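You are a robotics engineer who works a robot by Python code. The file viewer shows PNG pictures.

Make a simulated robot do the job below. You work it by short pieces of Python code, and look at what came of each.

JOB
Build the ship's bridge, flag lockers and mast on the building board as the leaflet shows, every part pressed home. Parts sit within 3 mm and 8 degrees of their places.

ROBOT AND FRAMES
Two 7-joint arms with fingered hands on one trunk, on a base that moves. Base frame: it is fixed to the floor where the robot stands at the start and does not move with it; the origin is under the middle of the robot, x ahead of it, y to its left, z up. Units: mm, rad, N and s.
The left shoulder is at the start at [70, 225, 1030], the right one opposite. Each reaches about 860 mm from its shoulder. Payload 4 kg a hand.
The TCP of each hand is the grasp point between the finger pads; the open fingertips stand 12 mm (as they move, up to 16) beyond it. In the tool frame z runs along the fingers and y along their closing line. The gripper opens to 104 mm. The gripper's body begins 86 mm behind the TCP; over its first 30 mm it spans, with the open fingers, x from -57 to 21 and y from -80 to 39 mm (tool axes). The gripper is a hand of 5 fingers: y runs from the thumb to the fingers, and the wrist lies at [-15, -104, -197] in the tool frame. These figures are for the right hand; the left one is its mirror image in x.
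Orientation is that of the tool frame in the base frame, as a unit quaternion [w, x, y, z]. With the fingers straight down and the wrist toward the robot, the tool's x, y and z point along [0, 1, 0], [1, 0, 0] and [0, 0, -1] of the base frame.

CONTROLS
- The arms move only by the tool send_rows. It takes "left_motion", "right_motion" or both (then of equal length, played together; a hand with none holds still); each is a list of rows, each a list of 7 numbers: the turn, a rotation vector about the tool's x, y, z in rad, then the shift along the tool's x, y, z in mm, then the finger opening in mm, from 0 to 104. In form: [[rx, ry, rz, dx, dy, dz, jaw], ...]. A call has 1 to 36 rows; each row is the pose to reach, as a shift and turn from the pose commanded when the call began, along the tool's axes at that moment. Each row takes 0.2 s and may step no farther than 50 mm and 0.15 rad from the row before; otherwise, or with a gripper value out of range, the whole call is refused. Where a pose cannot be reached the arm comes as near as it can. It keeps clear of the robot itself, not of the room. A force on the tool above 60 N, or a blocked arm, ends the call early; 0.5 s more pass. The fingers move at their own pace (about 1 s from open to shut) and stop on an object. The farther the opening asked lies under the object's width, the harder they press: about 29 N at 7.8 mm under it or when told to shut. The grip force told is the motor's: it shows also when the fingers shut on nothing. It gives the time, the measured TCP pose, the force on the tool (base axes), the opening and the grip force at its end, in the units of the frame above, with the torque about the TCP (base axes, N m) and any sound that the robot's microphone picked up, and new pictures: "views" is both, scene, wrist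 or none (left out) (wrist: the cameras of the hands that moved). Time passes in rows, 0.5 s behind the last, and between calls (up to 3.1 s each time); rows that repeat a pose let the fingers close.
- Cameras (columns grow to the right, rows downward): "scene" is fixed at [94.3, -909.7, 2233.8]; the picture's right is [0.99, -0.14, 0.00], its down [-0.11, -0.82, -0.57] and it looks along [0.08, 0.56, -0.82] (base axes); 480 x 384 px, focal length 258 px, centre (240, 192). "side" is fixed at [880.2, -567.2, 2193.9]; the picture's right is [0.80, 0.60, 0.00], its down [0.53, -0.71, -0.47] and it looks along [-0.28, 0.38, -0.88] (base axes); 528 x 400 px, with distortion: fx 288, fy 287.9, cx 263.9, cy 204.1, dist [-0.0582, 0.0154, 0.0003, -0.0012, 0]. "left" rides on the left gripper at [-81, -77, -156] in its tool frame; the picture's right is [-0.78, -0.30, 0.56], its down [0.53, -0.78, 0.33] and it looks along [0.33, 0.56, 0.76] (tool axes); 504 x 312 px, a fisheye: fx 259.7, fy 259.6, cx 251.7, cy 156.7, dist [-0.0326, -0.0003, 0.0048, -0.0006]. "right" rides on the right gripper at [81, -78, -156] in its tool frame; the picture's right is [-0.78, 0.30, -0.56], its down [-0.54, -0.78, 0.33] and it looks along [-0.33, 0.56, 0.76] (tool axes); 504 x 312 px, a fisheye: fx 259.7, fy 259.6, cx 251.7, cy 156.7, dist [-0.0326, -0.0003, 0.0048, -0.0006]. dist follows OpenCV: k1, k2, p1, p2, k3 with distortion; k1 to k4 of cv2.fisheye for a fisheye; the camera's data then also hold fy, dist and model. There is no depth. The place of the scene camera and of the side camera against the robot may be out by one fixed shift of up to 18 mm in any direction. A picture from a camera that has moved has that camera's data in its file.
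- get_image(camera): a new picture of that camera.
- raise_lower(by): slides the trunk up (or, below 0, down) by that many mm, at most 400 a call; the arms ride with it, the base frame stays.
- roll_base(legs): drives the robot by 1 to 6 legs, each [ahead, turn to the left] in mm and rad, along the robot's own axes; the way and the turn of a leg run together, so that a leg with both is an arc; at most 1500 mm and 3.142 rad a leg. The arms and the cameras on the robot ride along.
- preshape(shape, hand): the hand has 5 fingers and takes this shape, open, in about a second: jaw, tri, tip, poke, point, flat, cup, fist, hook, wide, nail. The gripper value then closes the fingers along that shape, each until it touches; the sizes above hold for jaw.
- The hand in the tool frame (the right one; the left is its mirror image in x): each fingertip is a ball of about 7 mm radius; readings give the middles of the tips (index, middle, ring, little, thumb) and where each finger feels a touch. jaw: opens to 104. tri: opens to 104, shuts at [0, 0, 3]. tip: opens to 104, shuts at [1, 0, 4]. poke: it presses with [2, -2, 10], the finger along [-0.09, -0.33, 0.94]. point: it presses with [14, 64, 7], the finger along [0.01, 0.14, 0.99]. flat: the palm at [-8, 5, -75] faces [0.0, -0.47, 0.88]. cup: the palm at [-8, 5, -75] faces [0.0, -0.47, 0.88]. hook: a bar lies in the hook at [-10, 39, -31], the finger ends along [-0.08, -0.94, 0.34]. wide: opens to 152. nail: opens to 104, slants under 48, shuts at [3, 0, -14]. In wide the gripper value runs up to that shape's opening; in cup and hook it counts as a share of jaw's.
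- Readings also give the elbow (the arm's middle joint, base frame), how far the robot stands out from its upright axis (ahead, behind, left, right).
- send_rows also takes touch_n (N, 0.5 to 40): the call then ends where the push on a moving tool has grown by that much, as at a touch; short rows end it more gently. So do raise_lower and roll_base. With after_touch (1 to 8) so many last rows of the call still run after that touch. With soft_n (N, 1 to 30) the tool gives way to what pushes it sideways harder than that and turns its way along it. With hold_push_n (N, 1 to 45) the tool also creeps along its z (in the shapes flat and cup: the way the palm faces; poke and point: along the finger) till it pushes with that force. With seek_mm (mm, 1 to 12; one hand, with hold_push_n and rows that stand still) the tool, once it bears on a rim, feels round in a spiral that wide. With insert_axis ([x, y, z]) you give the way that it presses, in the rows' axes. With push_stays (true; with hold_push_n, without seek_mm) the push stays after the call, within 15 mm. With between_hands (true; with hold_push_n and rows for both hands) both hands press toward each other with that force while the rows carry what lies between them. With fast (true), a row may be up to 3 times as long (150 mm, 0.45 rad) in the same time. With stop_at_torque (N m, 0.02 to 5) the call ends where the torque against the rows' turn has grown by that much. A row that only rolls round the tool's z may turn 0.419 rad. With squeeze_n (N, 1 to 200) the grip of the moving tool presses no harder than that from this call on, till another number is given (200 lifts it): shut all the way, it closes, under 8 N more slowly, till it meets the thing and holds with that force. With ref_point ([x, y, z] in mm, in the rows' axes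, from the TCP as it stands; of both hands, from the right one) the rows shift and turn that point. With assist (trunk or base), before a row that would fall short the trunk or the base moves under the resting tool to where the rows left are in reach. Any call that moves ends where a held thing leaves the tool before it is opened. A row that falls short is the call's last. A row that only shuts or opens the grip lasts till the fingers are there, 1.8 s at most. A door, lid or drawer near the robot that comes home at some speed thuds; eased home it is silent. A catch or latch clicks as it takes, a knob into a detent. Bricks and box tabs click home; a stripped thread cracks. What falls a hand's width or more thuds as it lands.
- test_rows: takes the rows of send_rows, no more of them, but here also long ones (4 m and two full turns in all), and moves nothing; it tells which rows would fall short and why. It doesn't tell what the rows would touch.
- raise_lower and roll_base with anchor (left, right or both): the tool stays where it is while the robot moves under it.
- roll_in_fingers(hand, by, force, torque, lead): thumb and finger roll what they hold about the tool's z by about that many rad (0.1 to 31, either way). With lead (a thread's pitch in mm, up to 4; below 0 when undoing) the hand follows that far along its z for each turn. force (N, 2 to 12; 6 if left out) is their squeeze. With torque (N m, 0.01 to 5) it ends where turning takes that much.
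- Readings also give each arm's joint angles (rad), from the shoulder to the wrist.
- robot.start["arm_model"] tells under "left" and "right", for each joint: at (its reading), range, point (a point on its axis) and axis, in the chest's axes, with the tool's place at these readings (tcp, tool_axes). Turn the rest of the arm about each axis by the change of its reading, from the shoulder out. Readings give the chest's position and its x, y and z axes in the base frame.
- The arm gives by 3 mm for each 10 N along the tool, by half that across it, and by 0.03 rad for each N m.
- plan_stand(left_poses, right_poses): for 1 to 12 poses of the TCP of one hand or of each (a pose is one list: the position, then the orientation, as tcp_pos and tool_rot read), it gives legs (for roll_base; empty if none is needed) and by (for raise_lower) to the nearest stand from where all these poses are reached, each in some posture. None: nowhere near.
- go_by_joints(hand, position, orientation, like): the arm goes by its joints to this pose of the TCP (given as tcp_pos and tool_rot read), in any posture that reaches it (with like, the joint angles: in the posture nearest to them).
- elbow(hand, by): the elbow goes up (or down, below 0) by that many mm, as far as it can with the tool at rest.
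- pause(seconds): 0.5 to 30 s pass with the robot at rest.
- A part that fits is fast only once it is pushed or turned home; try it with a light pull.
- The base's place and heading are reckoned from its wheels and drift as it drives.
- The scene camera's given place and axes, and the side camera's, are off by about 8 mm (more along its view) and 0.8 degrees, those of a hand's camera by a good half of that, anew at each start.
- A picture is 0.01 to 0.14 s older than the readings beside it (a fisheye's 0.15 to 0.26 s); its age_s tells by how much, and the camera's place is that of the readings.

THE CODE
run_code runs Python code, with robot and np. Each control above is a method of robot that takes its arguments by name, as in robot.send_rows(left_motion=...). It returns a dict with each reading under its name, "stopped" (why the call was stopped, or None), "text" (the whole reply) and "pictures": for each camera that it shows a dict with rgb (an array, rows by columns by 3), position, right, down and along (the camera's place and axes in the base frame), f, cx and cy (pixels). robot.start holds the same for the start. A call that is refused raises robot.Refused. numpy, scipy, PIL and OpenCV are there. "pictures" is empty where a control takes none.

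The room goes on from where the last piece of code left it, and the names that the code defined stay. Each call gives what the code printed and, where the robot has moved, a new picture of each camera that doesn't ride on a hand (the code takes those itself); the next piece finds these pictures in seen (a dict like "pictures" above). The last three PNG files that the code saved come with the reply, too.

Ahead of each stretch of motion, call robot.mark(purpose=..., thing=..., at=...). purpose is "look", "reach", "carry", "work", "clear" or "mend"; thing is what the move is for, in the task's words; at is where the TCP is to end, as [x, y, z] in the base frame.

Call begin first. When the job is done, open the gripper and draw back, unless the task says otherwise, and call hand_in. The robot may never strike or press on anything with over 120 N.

Request:
begin()

```text
The code runs in /workdir/runs/start0.
time: 0.0
left_tcp_pos: [574.6, 225.7, 1017.6]
left_tool_rot: [0.0, 0.707, 0.707, 0.001]
left_contact_force: [0.0, -0.2, 0.2]
left_moment: [0.01, -0.02, -0.03]
left_finger_gap: 103.8
left_grip_force: 0.0
left_shape: jaw
left_fingertips: [[-6.0, 58.0, 3.0], [10.9, 58.7, 3.8], [28.2, 59.7, 0.7], [42.8, 56.2, -19.1], [-0.1, -58.8, 2.7]]
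left_joint angles: [1.312, 0.567, -0.541, 1.751, 0.852, -2.011, 0.618]
left_elbow: [347.5, 394.7, 974.4]
right_tcp_pos: [512.9, -189.1, 899.8]
right_tool_rot: [0.0, 0.707, 0.707, -0.001]
right_contact_force: [-0.4, -0.1, 0.6]
right_moment: [-0.03, 0.0, -0.01]
right_finger_gap: 103.6
right_grip_force: 0.1
right_shape: jaw
right_fingertips: [[6.0, 58.2, 2.8], [-10.8, 58.9, 3.7], [-27.8, 58.7, 0.4], [-42.9, 57.3, -18.9], [-0.1, -59.0, 1.8]]
right_joint angles: [0.965, 0.623, -0.56, 2.129, 0.761, -1.965, 0.82]
right_elbow: [305.7, -408.2, 884.9]
trunk travel left (down, up): [-525.0, 415.0]
robot x, y, heading: [1.3, 0.6, 0.004]
stands out: [651.0, 270.0, 473.0, 486.0]
chest position: [-0.1, 0.0, 1030.6]
chest axes: [[1.0, 0.0, -0.0002], [0.0, 1.0, 0.0], [0.0002, 0.0, 1.0]]
at 0 s; pictures: scene, side
```

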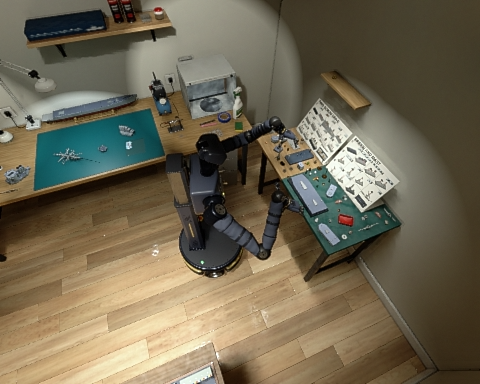

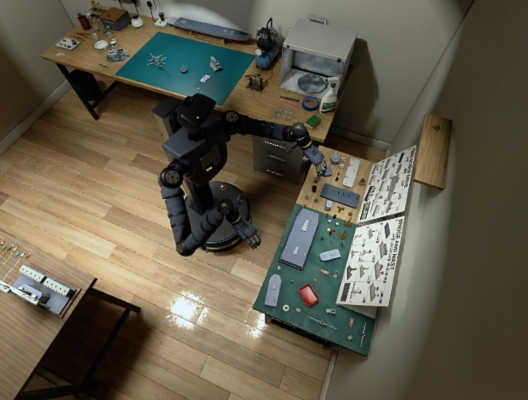

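```python
from PIL import Image
import cv2, json
print(robot.start.keys())
P={}
for c in ['scene','side','left','right']:
    r=robot.get_image(camera=c)
    p=r['pictures'][c]; P[c]=p
    print(c,{k:v for k,v in p.items() if k!='rgb'}, p['rgb'].shape)
def up(a,s,fn,box=None):
    im=Image.fromarray(a)
    if box: im=im.crop(box)
    im=im.resize((int(im.width*s),int(im.height*s)),Image.LANCZOS); im.save(fn)
up(P['left']['rgb'],3,'l.png'); up(P['right']['rgb'],3,'r.png'); up(P['side']['rgb'],5,'s.png',(240,130,460,370))
print(robot.start['arm_model'])
```

```text
dict_keys(['stopped', 'text', 'time', 'left_tcp_pos', 'left_tool_rot', 'left_contact_force', 'left_moment', 'left_finger_gap', 'left_grip_force', 'left_shape', 'left_fingertips', 'left_joint angles', 'left_elbow', 'right_tcp_pos', 'right_tool_rot', 'right_contact_force', 'right_moment', 'right_finger_gap', 'right_grip_force', 'right_shape', 'right_fingertips', 'right_joint angles', 'right_elbow', 'trunk travel left (down, up)', 'robot x, y, heading', 'stands out', 'chest position', 'chest axes', 'pictures', 'arm_model'])
scene {'position': array([  94.3, -909.7, 2233.8]), 'right': array([ 0.9903, -0.1391,  0.    ]), 'down': array([-0.1146, -0.816 , -0.5665]), 'along': array([ 0.0788,  0.561 , -0.824 ]), 'f': 257.7, 'cx': 240.0, 'cy': 192.0, 'age_s': 0.036} (384, 480, 3)
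side {'position': array([ 880.2, -567.2, 2193.9]), 'right': array([0.8026, 0.5965, 0.    ]), 'down': array([ 0.5257, -0.7073, -0.4726]), 'along': array([-0.2819,  0.3793, -0.8813]), 'f': 288.0, 'cx': 263.9, 'cy': 204.1, 'fy': 287.9, 'dist': array([-0.0582,  0.0154,  0.0003, -0.0012,  0.    ]), 'model': 'radial', 'age_s': 0.043} (400, 528, 3)
left {'position': array([ 497.3,  143.2, 1173.3]), 'right': array([-0.2951, -0.7763, -0.557 ]), 'down': array([-0.7782,  0.5335, -0.3312]), 'along': array([ 0.5543,  0.3358, -0.7616]), 'f': 259.7, 'cx': 251.7, 'cy': 156.7, 'fy': 259.6, 'dist': array([-0.0326, -0.0003,  0.0048, -0.0006]), 'model': 'fisheye', 'age_s': 0.215} (312, 504, 3)
right {'position': array([ 433.9, -106.9, 1057.4]), 'right': array([ 0.2965, -0.7752,  0.5579]), 'down': array([-0.777 , -0.5354, -0.3311]), 'along': array([ 0.5553, -0.3354, -0.7611]), 'f': 259.7, 'cx': 251.7, 'cy': 156.7, 'fy': 259.6, 'dist': array([-0.0326, -0.0003,  0.0048, -0.0006]), 'model': 'fisheye', 'age_s': 0.26} (312, 504, 3)
{'left': {'at': [1.31179, 0.56776, -0.54175, 1.75039, 0.8512, -2.0101, 0.61767], 'range': [[-1.15192, 2.96706], [-0.40143, 2.56563], [-2.56563, 2.56563], [0.03491, 2.51327], [-2.86234, 2.86234], [-2.00713, 2.00713], [-3.00197, 3.00197]], 'point': [[69.8, 155.0, 0.1], [69.8, 225.0, 0.1], [150.5, 278.2, -21.3], [348.5, 393.7, -56.0], [399.4, 350.8, 20.2], [469.8, 240.4, 185.4], [502.9, 240.4, 141.4]], 'axis': [[0.0, -1.0, 0.0], [0.256, 0.0, 0.9667], [-0.815, -0.5377, 0.2158], [0.3133, -0.7224, -0.6164], [-0.334, 0.5238, -0.7836], [-0.4621, -0.8156, -0.3482], [-0.6015, -0.0003, 0.7989]], 'slides': [False, False, False, False, False, False, False], 'tcp': [574.2, 225.4, -11.9], 'tool_axes': [[-0.0007, 1.0, -0.0002], [1.0, 0.0007, -0.0004], [-0.0004, -0.0002, -1.0]]}, 'right':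 {'at': [0.96552, 0.62308, -0.56095, 2.13, 0.76061, -1.96576, 0.82065], 'range': [[-1.15192, 2.96706], [-0.40143, 2.56563], [-2.56563, 2.56563], [0.03491, 2.51327], [-2.86234, 2.86234], [-2.00713, 2.00713], [-3.00197, 3.00197]], 'point': [[69.8, -155.0, 0.1], [69.8, -225.0, 0.1], [135.9, -282.8, -45.7], [305.0, -408.9, -142.0], [350.9, -347.2, -76.3], [407.9, -204.8, 68.3], [441.0, -204.7, 24.4]], 'axis': [[0.0, -1.0, 0.0], [-0.5688, 0.0, -0.8224], [0.6679, -0.5835, -0.462], [-0.1037, -0.6877, 0.7186], [0.2704, 0.6758, 0.6857], [0.5847, -0.6811, 0.4407], [0.602, 0.0001, -0.7985]], 'slides': [False, False, False, False, False, False, False], 'tcp': [512.4, -189.8, -129.0], 'tool_axes': [[-0.0007, 1.0, -0.0004], [1.0, 0.0007, 0.0002], [0.0002, -0.0004, -1.0]]}}
at 0 s; pictures: l.png, r.png, s.png
```

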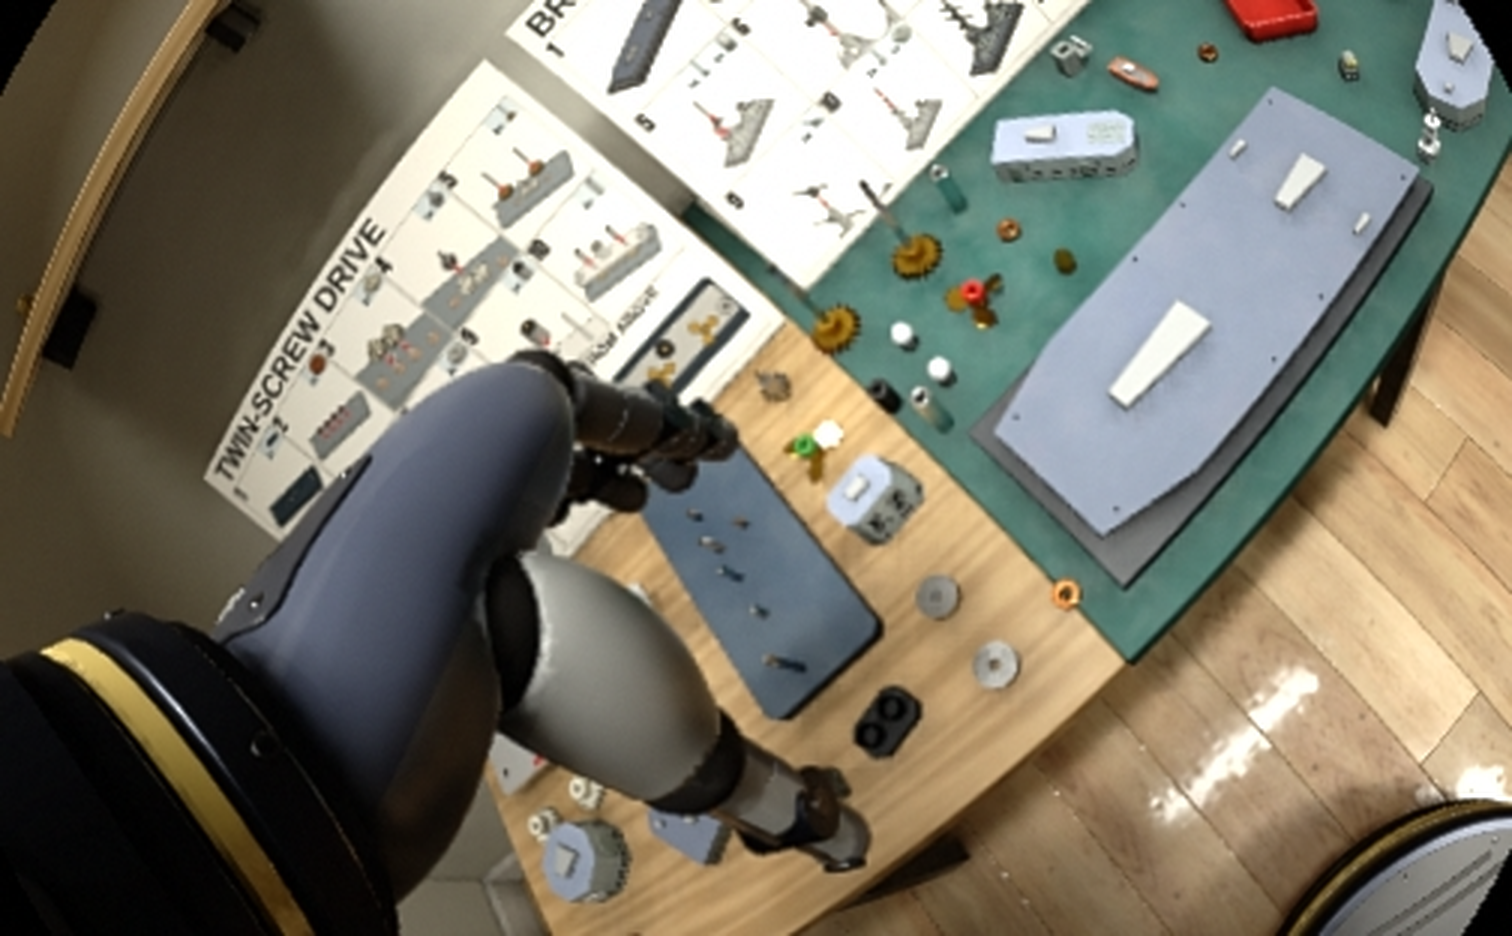

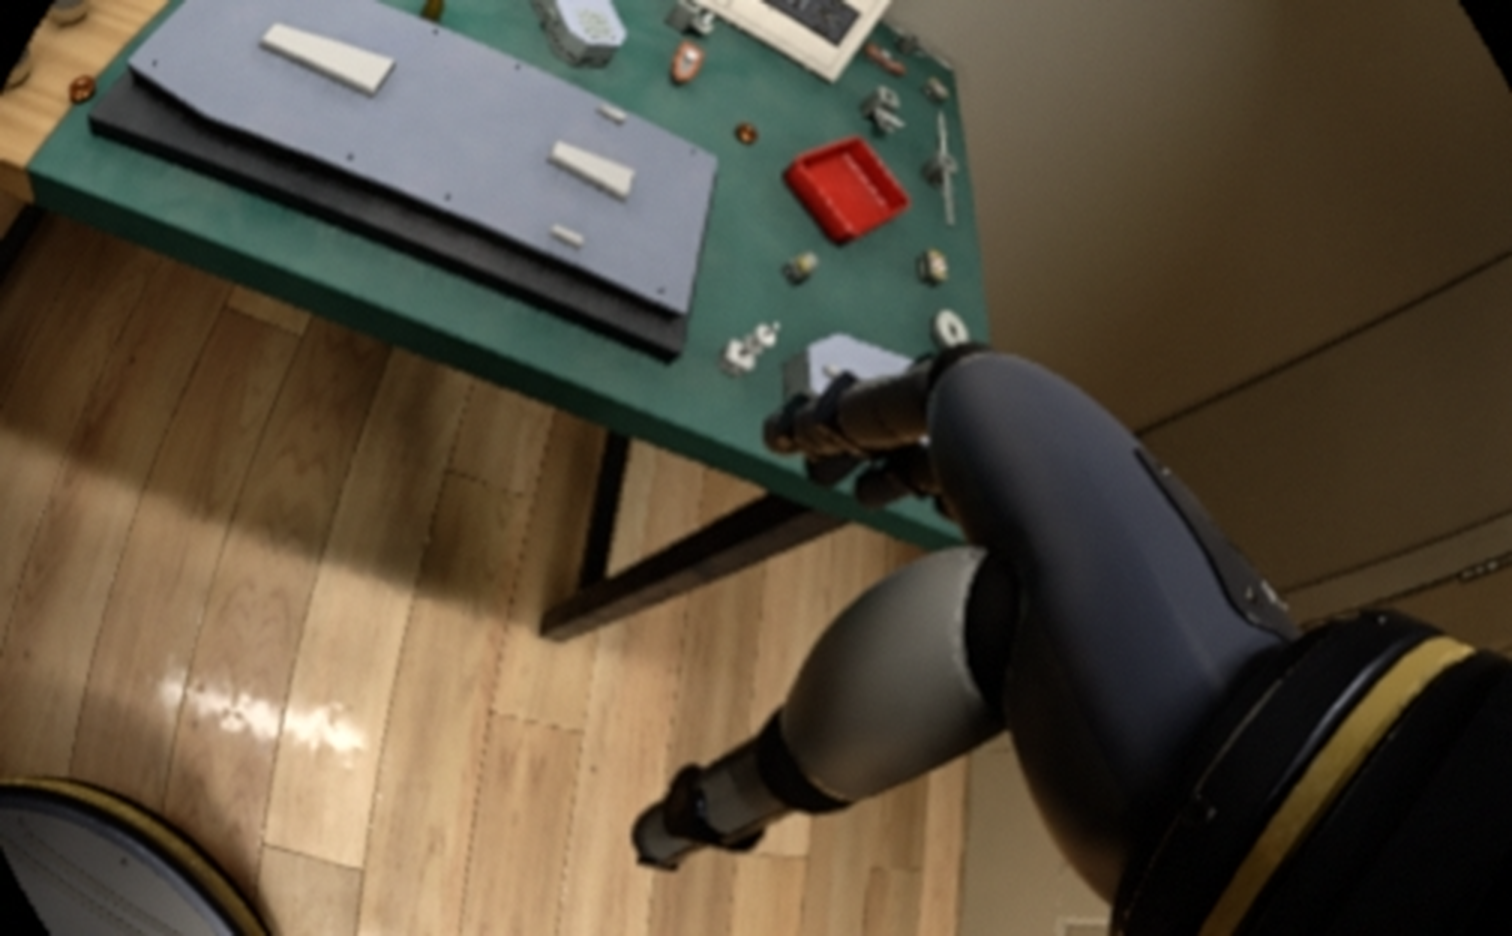

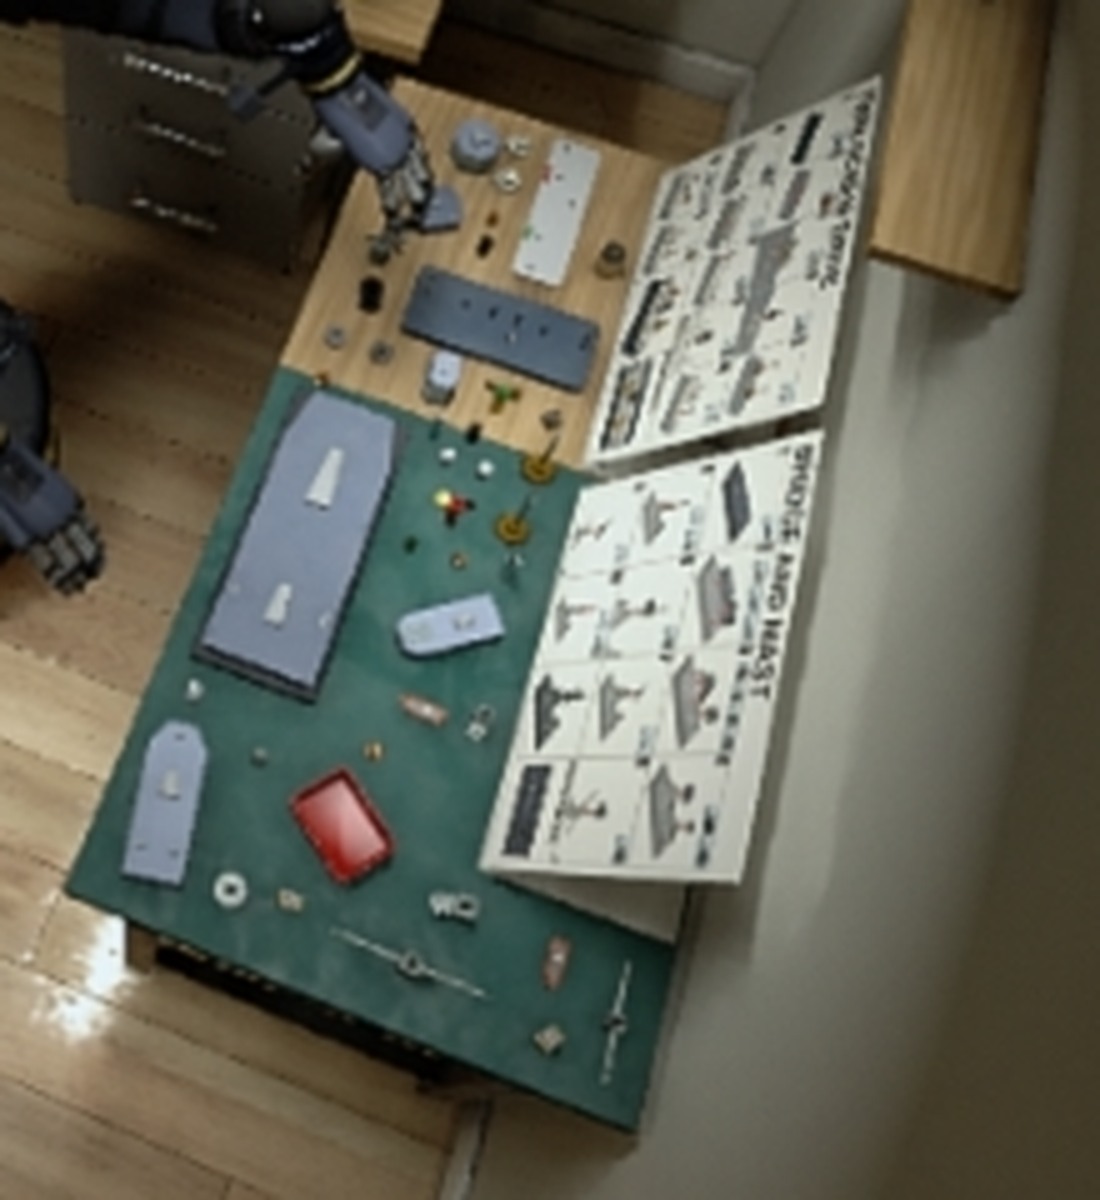

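```python
lib = r'''
import numpy as np, cv2, pickle
from PIL import Image, ImageDraw
from scipy.spatial.transform import Rotation as Rot
def q2R(q): return Rot.from_quat([q[1],q[2],q[3],q[0]]).as_matrix()
def R2q(R):
    q=Rot.from_matrix(R).as_quat(); return [float(q[3]),float(q[0]),float(q[1]),float(q[2])]
def camR(p): return np.array([p['right'],p['down'],p['along']],float)
def proj(p,X):
    X=np.asarray(X,float); sh=X.shape[:-1]
    c=(X.reshape(-1,3)-np.asarray(p['position']))@camR(p).T
    fx=p['f']; fy=p.get('fy',fx)
    m=p.get('model')
    if m=='fisheye':
        r=np.hypot(c[:,0],c[:,1])+1e-12; th=np.arctan2(r,c[:,2]); k=p['dist']
        td=th*(1+k[0]*th**2+k[1]*th**4+k[2]*th**6+k[3]*th**8)
        u=fx*td*c[:,0]/r+p['cx']; v=fy*td*c[:,1]/r+p['cy']
    else:
        x=c[:,0]/c[:,2]; y=c[:,1]/c[:,2]
        if m=='radial':
            k=p['dist']; r2=x*x+y*y; f=1+k[0]*r2+k[1]*r2**2+k[4]*r2**3
            x,y=x*f+2*k[2]*x*y+k[3]*(r2+2*x*x), y*f+k[2]*(r2+2*y*y)+2*k[3]*x*y
        u=fx*x+p['cx']; v=fy*y+p['cy']
    return np.stack([u,v],-1).reshape(sh+(2,))
def ray(p,uv):
    u,v=uv; fx=p['f']; fy=p.get('fy',fx); x=(u-p['cx'])/fx; y=(v-p['cy'])/fy; m=p.get('model')
    if m=='fisheye':
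        td=np.hypot(x,y)+1e-12; th=td; k=p['dist']
        for i in range(20): th=td/(1+k[0]*th**2+k[1]*th**4+k[2]*th**6+k[3]*th**8)
        d=np.array([np.sin(th)*x/td,np.sin(th)*y/td,np.cos(th)])
    elif m=='radial':
        K=np.array([[fx,0,p['cx']],[0,fy,p['cy']],[0,0,1]])
        a=cv2.undistortPoints(np.array([[[u,v]]],float),K,np.array(p['dist'],float))[0,0]; d=np.array([a[0],a[1],1])
    else: d=np.array([x,y,1.])
    d=camR(p).T@d
    return d/np.linalg.norm(d)
def onz(p,uv,z):
    d=ray(p,uv); o=np.asarray(p['position'],float); return o+d*(z-o[2])/d[2]
def tri(obs):
    A=np.zeros((3,3)); b=np.zeros(3)
    for p,uv in obs:
        d=ray(p,uv); M=np.eye(3)-np.outer(d,d); A+=M; b+=M@np.asarray(p['position'])
    X=np.linalg.solve(A,b)
    return X,[np.round(proj(p,X)-np.array(uv),1) for p,uv in obs]
def up(a,s,fn,box=None):
    im=Image.fromarray(a)
    if box: im=im.crop(box)
    im=im.resize((int(im.width*s),int(im.height*s)),Image.LANCZOS); im.save(fn); return im
def warp(p,O,ex,ey,w,h,s,interp=cv2.INTER_CUBIC):
    """picture on plane: O top-left, ex,ey unit axes, w,h mm, s px/mm"""
    gx,gy=np.meshgrid((np.arange(int(w*s))+.5)/s,(np.arange(int(h*s))+.5)/s)
    X=np.asarray(O,float)+gx[...,None]*np.asarray(ex,float)+gy[...,None]*np.asarray(ey,float)
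    uv=proj(p,X).astype(np.float32)-0.5
    return cv2.remap(p['rgb'],uv[...,0],uv[...,1],interp)
'''
open('lib.py','w').write(lib); exec(lib)
L,Rr,S,Sc=P['left'],P['right'],P['side'],P['scene']
def s5(u,v): return (240+u/5,130+v/5)
# table corner of mat near robot
print(tri([(L,(1130/3,660/3)),(Rr,(30/3,172/3))]))
print(tri([(L,(1130/3,660/3)),(Rr,(30/3,172/3)),(S,s5(280,367))]))
# deck corners
print(tri([(L,(1272/3,88/3)),(Rr,(716/3,160/3))]))
print(tri([(L,(1419/3,170/3)),(Rr,(686/3,313/3))]))
print(tri([(L,(1105/3,535/3)),(Rr,(131/3,68/3))]))
# leaflet corners
print('TL',tri([(L,(507/3,35/3)),(S,s5(822,430))]))
print('BL',tri([(L,(806/3,290/3)),(S,s5(582,487))]))
print('BR',tri([(Rr,(833/3,78/3)),(S,s5(480,868))]))
up(P['scene']['rgb'],6,'sc.png',(240,80,420,280))
```

```text
(array([565.77402017, 166.59592406, 739.88317111]), [array([-0. , -0.1]), array([-0.1,  0.1])])
(array([563.72572877, 166.27991855, 745.01879014]), [array([0.3, 0.5]), array([-1.4, -1.1]), array([0. , 0.6])])
(array([ 808.34381596, -134.91293127,  774.44615922]), [array([-0.1, -1. ]), array([-1.1,  0.5])])
(array([ 693.02327274, -164.71071418,  774.64249657]), [array([-0.1, -1.1]), array([-1.3,  0.7])])
(array([624.80891262, 145.27922445, 776.12988636]), [array([-0.1, -0.2]), array([-0.2,  0.2])])
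TL (array([1060.16084411,  275.12155885, 1015.93827481]), [array([-0.4,  0.1]), array([-0.1,  0.2])])
BL (array([912.11349298, 235.15228998, 758.06569093]), [array([-0.5,  0. ]), array([-0.1,  0.1])])
BR (array([1024.283322  , -178.22942512,  760.15201502]), [array([0.2, 0.3]), array([ 0.1, -0.1])])
at 0 s; pictures: sc.png
```

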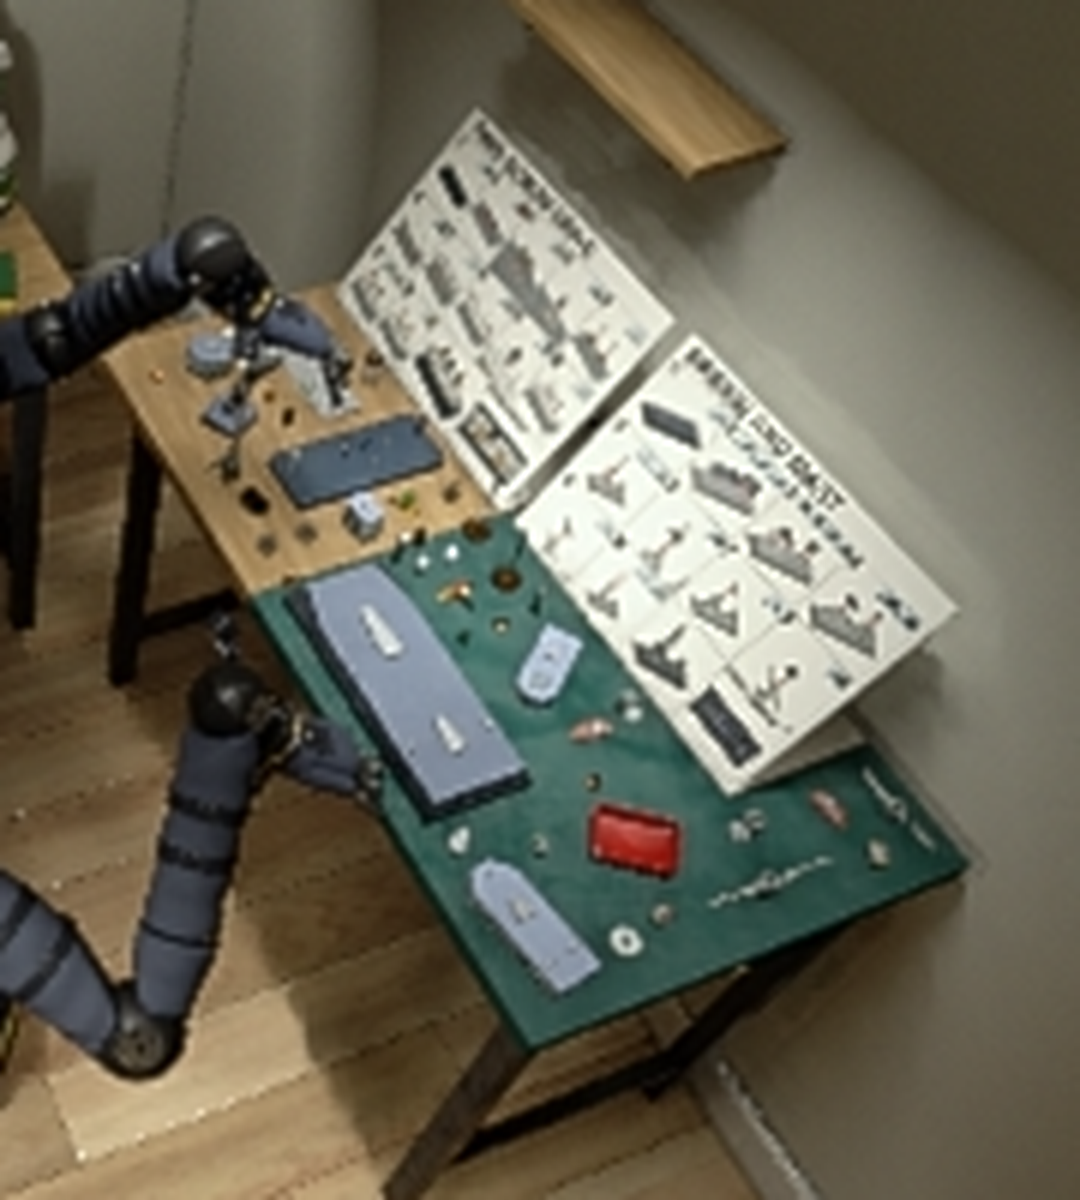

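```python
a=np.radians(15.2); U=np.array([np.cos(a),np.sin(a),0]); V=np.array([-np.sin(a),np.cos(a),0]); Z=np.array([0,0,1.])
def T2B(u,v,z): return u*U+v*V+z*Z
def B2T(X): X=np.asarray(X); return np.array([X@U,X@V,X[2]])
def topview(p,u0,u1,v0,v1,z,s,grid=50):
    im=warp(p,T2B(u1,v1,z),-V,-U,v1-v0,u1-u0,s)
    im=Image.fromarray(im); d=ImageDraw.Draw(im)
    if grid:
        for v in np.arange(np.ceil(v0/grid)*grid,v1,grid):
            x=(v1-v)*s; d.line([x,0,x,8],fill='yellow'); d.text((x+2,8),'%d'%v,fill='yellow')
            for u in np.arange(np.ceil(u0/grid)*grid,u1,grid):
                y=(u1-u)*s; d.line([x-2,y,x+2,y],fill='yellow'); d.line([x,y-2,x,y+2],fill='yellow')
        for u in np.arange(np.ceil(u0/grid)*grid,u1,grid):
            y=(u1-u)*s; d.line([0,y,8,y],fill='yellow'); d.text((10,y-5),'%d'%u,fill='yellow')
    return im
topview(S,540,1200,-750,450,748,1.4).save('t1.png')
topview(L,540,1200,-750,450,748,1.4).save('t2.png')
TL=np.array([1060.2,275.1,1015.9]);BL=np.array([912.1,235.2,758.1]);BR=np.array([1024.3,-178.2,760.2])
ex=(BR-BL)/np.linalg.norm(BR-BL); ey=(BL-TL)/np.linalg.norm(BL-TL)
print(np.linalg.norm(BR-BL),np.linalg.norm(BL-TL),ex,ey,B2T(TL),B2T(BL),B2T(BR))
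a1=warp(S,TL-10*ex-10*ey,ex,ey,450,320,2); a2=warp(L,TL-10*ex-10*ey,ex,ey,450,320,2)
Image.fromarray(np.vstack([a1,a2])).save('t3.png')
r2=robot.get_image(camera='left')['pictures']['left']; print(np.abs(r2['rgb'].astype(int)-L['rgb']).mean())
```

```text
428.36060743256957 299.97743248451206 [ 0.26192885 -0.96507474  0.00490241] [-0.49370381 -0.13301001 -0.85939798] [1095.23873048  -12.49692957 1015.9       ] [941.85843942 -12.17087034 758.1       ] [ 941.74428365 -440.526315    760.2       ]
9.537908272283273
at 0 s; pictures: t1.png, t2.png, t3.png
```

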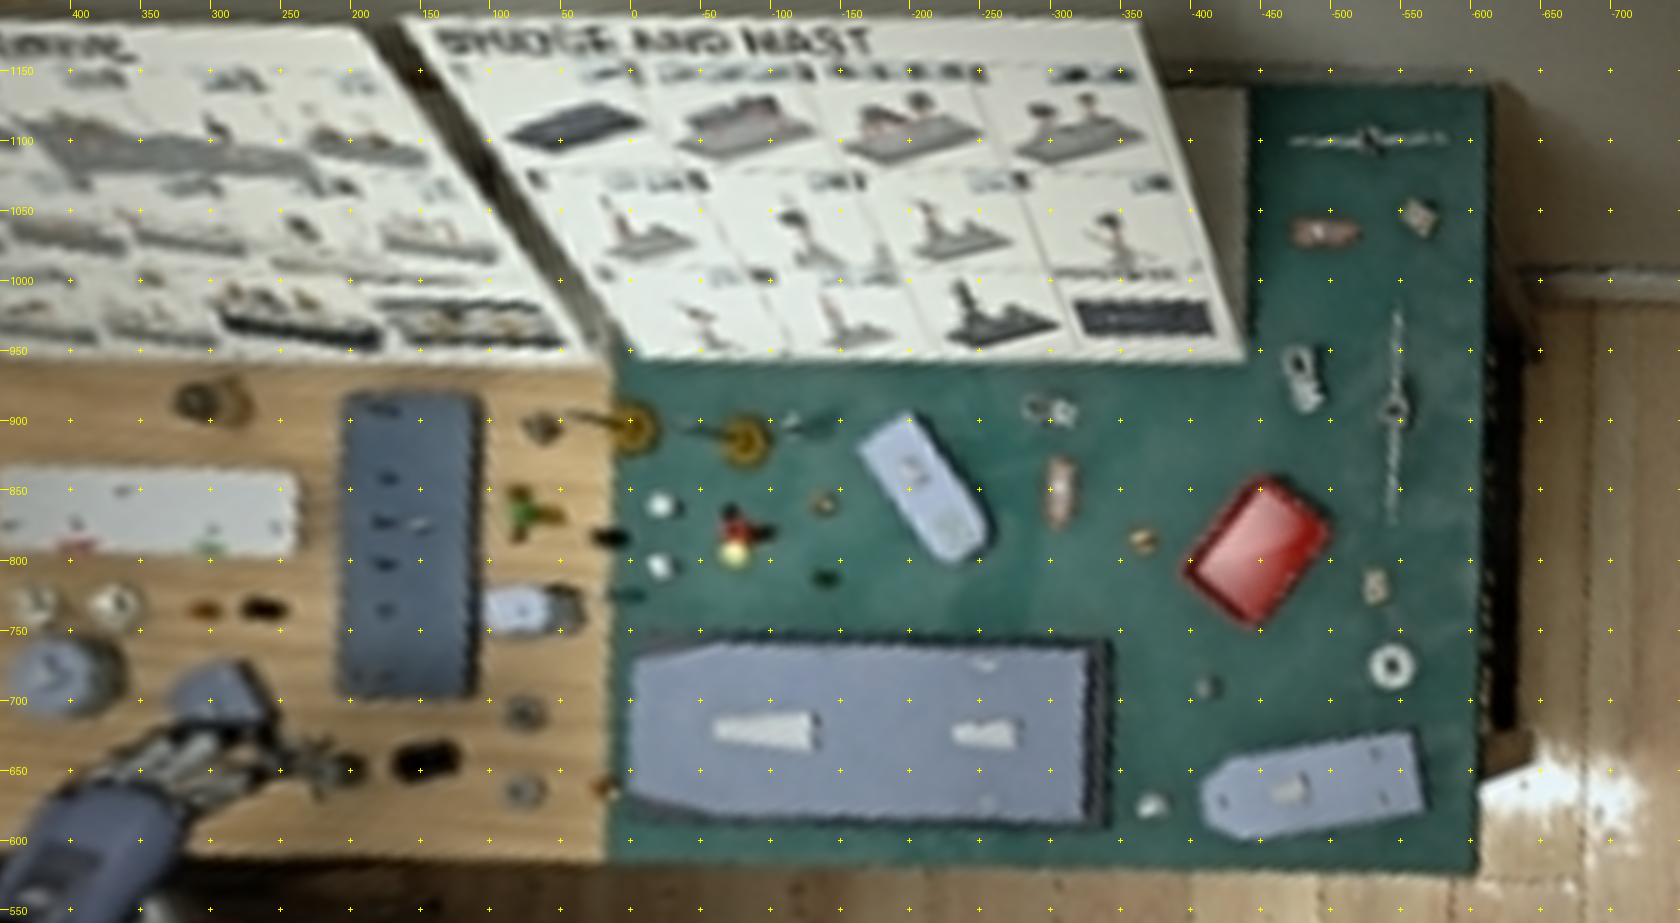

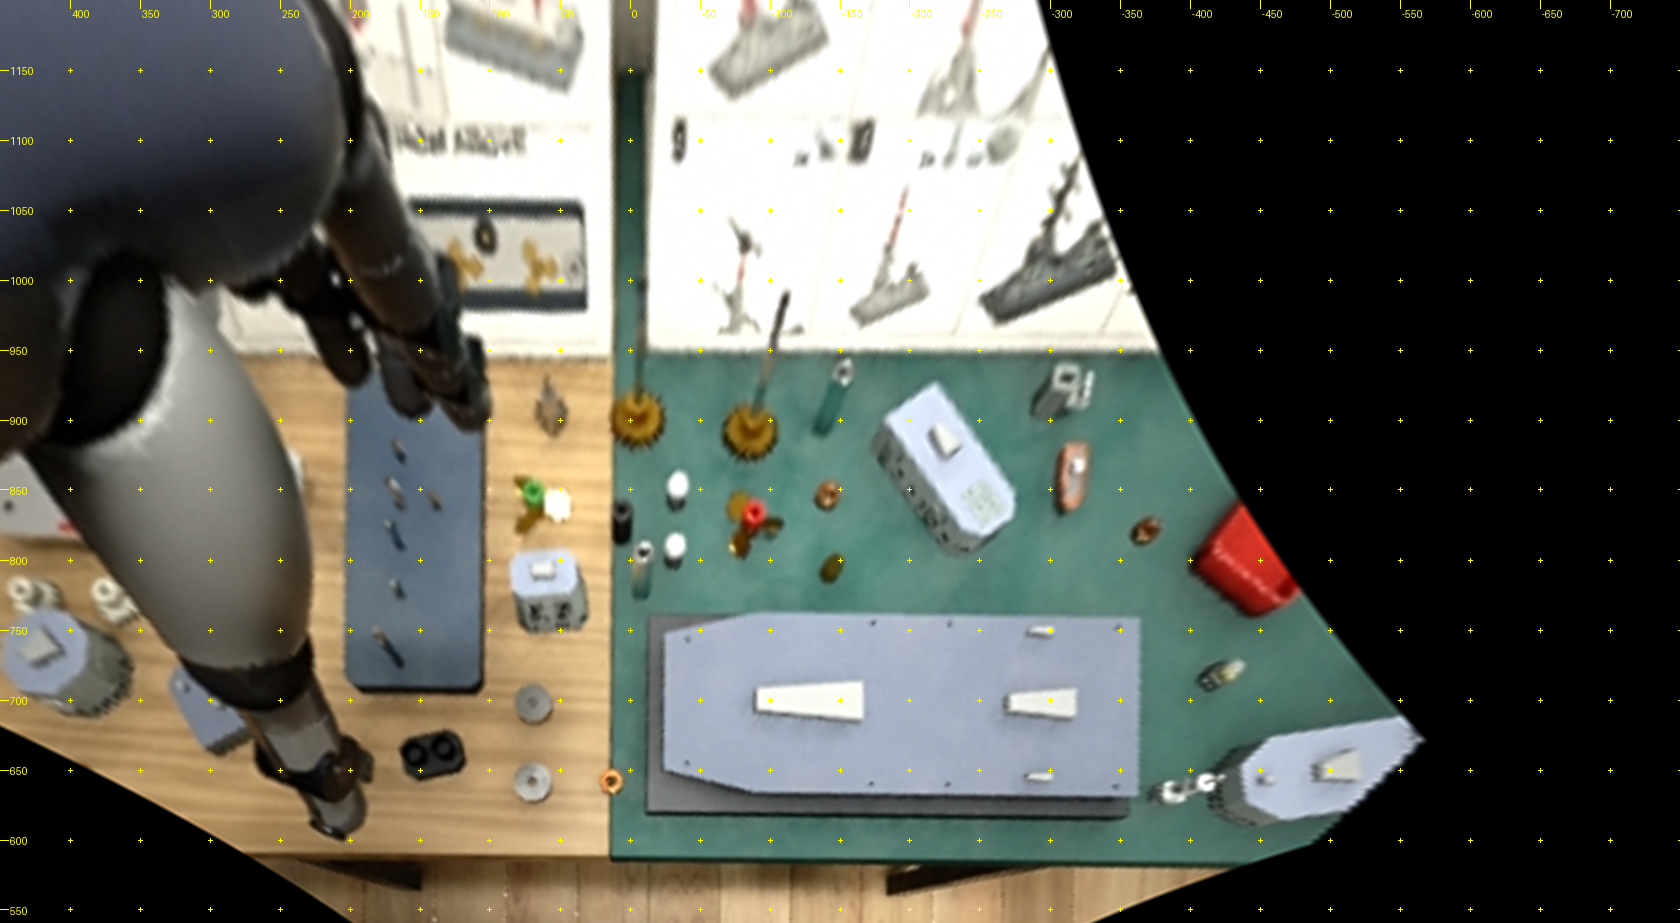

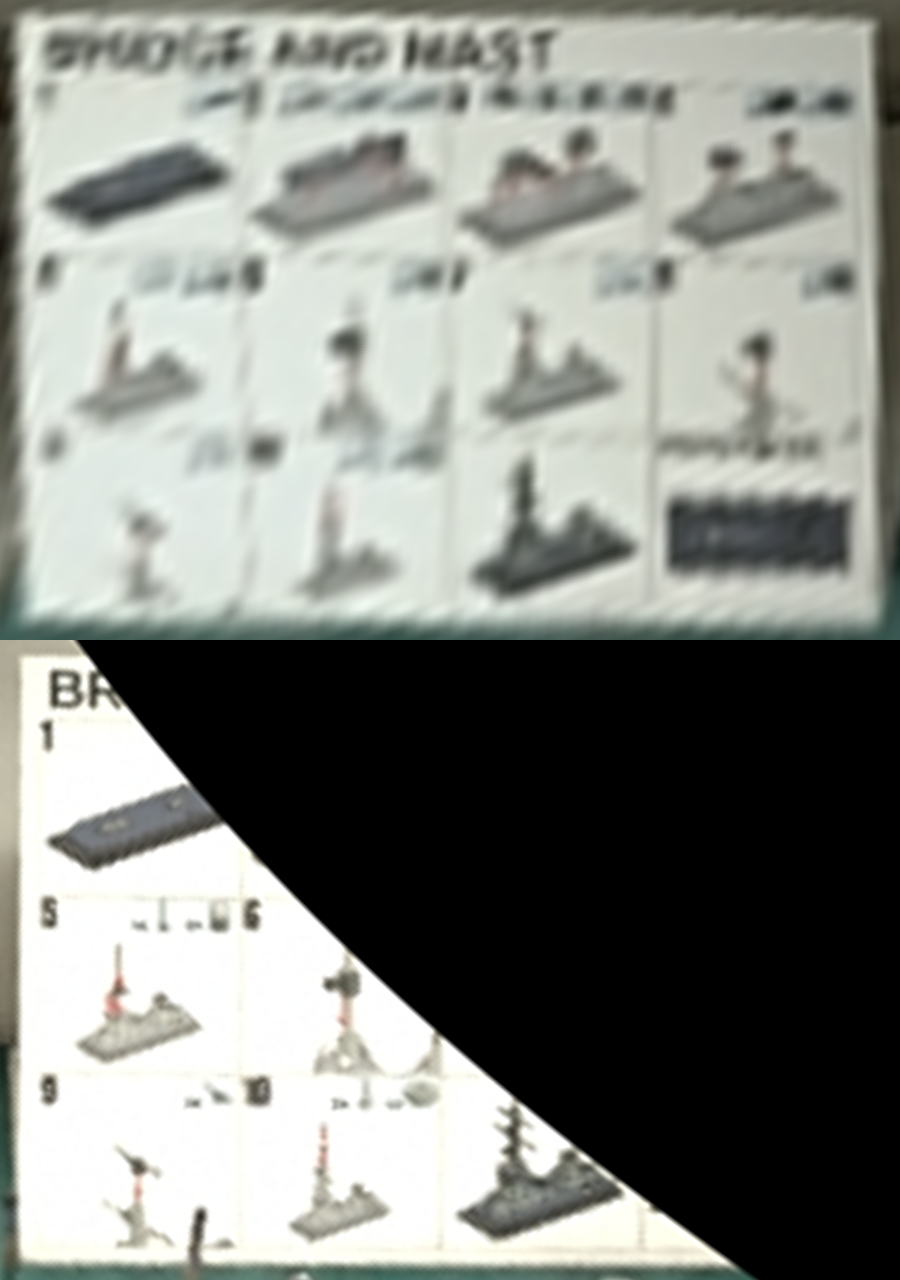

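```python
def grab(cam,n=8):
    ps=[robot.get_image(camera=cam)['pictures'][cam] for i in range(n)]
    p=dict(ps[-1]); p['rgb']=np.clip(np.mean([q['rgb'].astype(float) for q in ps],0)+.5,0,255).astype(np.uint8)
    p['position']=np.mean([q['position'] for q in ps],0)
    p['spread']=float(np.std([q['position'] for q in ps],0).max())
    return p
import time; t=time.time()
A={c:grab(c,12) for c in ['left','right','side','scene']}
print(time.time()-t,[A[c]['spread'] for c in A])
up(A['left']['rgb'],4,'l.png',(140,0,504,312)); up(A['right']['rgb'],6,'r.png',(150,0,350,150)); topview(A['scene'],540,1200,-750,550,748,1.3).save('t1.png')
print(robot.get_image(camera='left')['text'])
```

```text
10.297536611557007 [2.2737367544323206e-13, 2.2737367544323206e-13, 4.547473508864641e-13, 4.547473508864641e-13]
taken
at 0 s; pictures: l.png, r.png, t1.png
```

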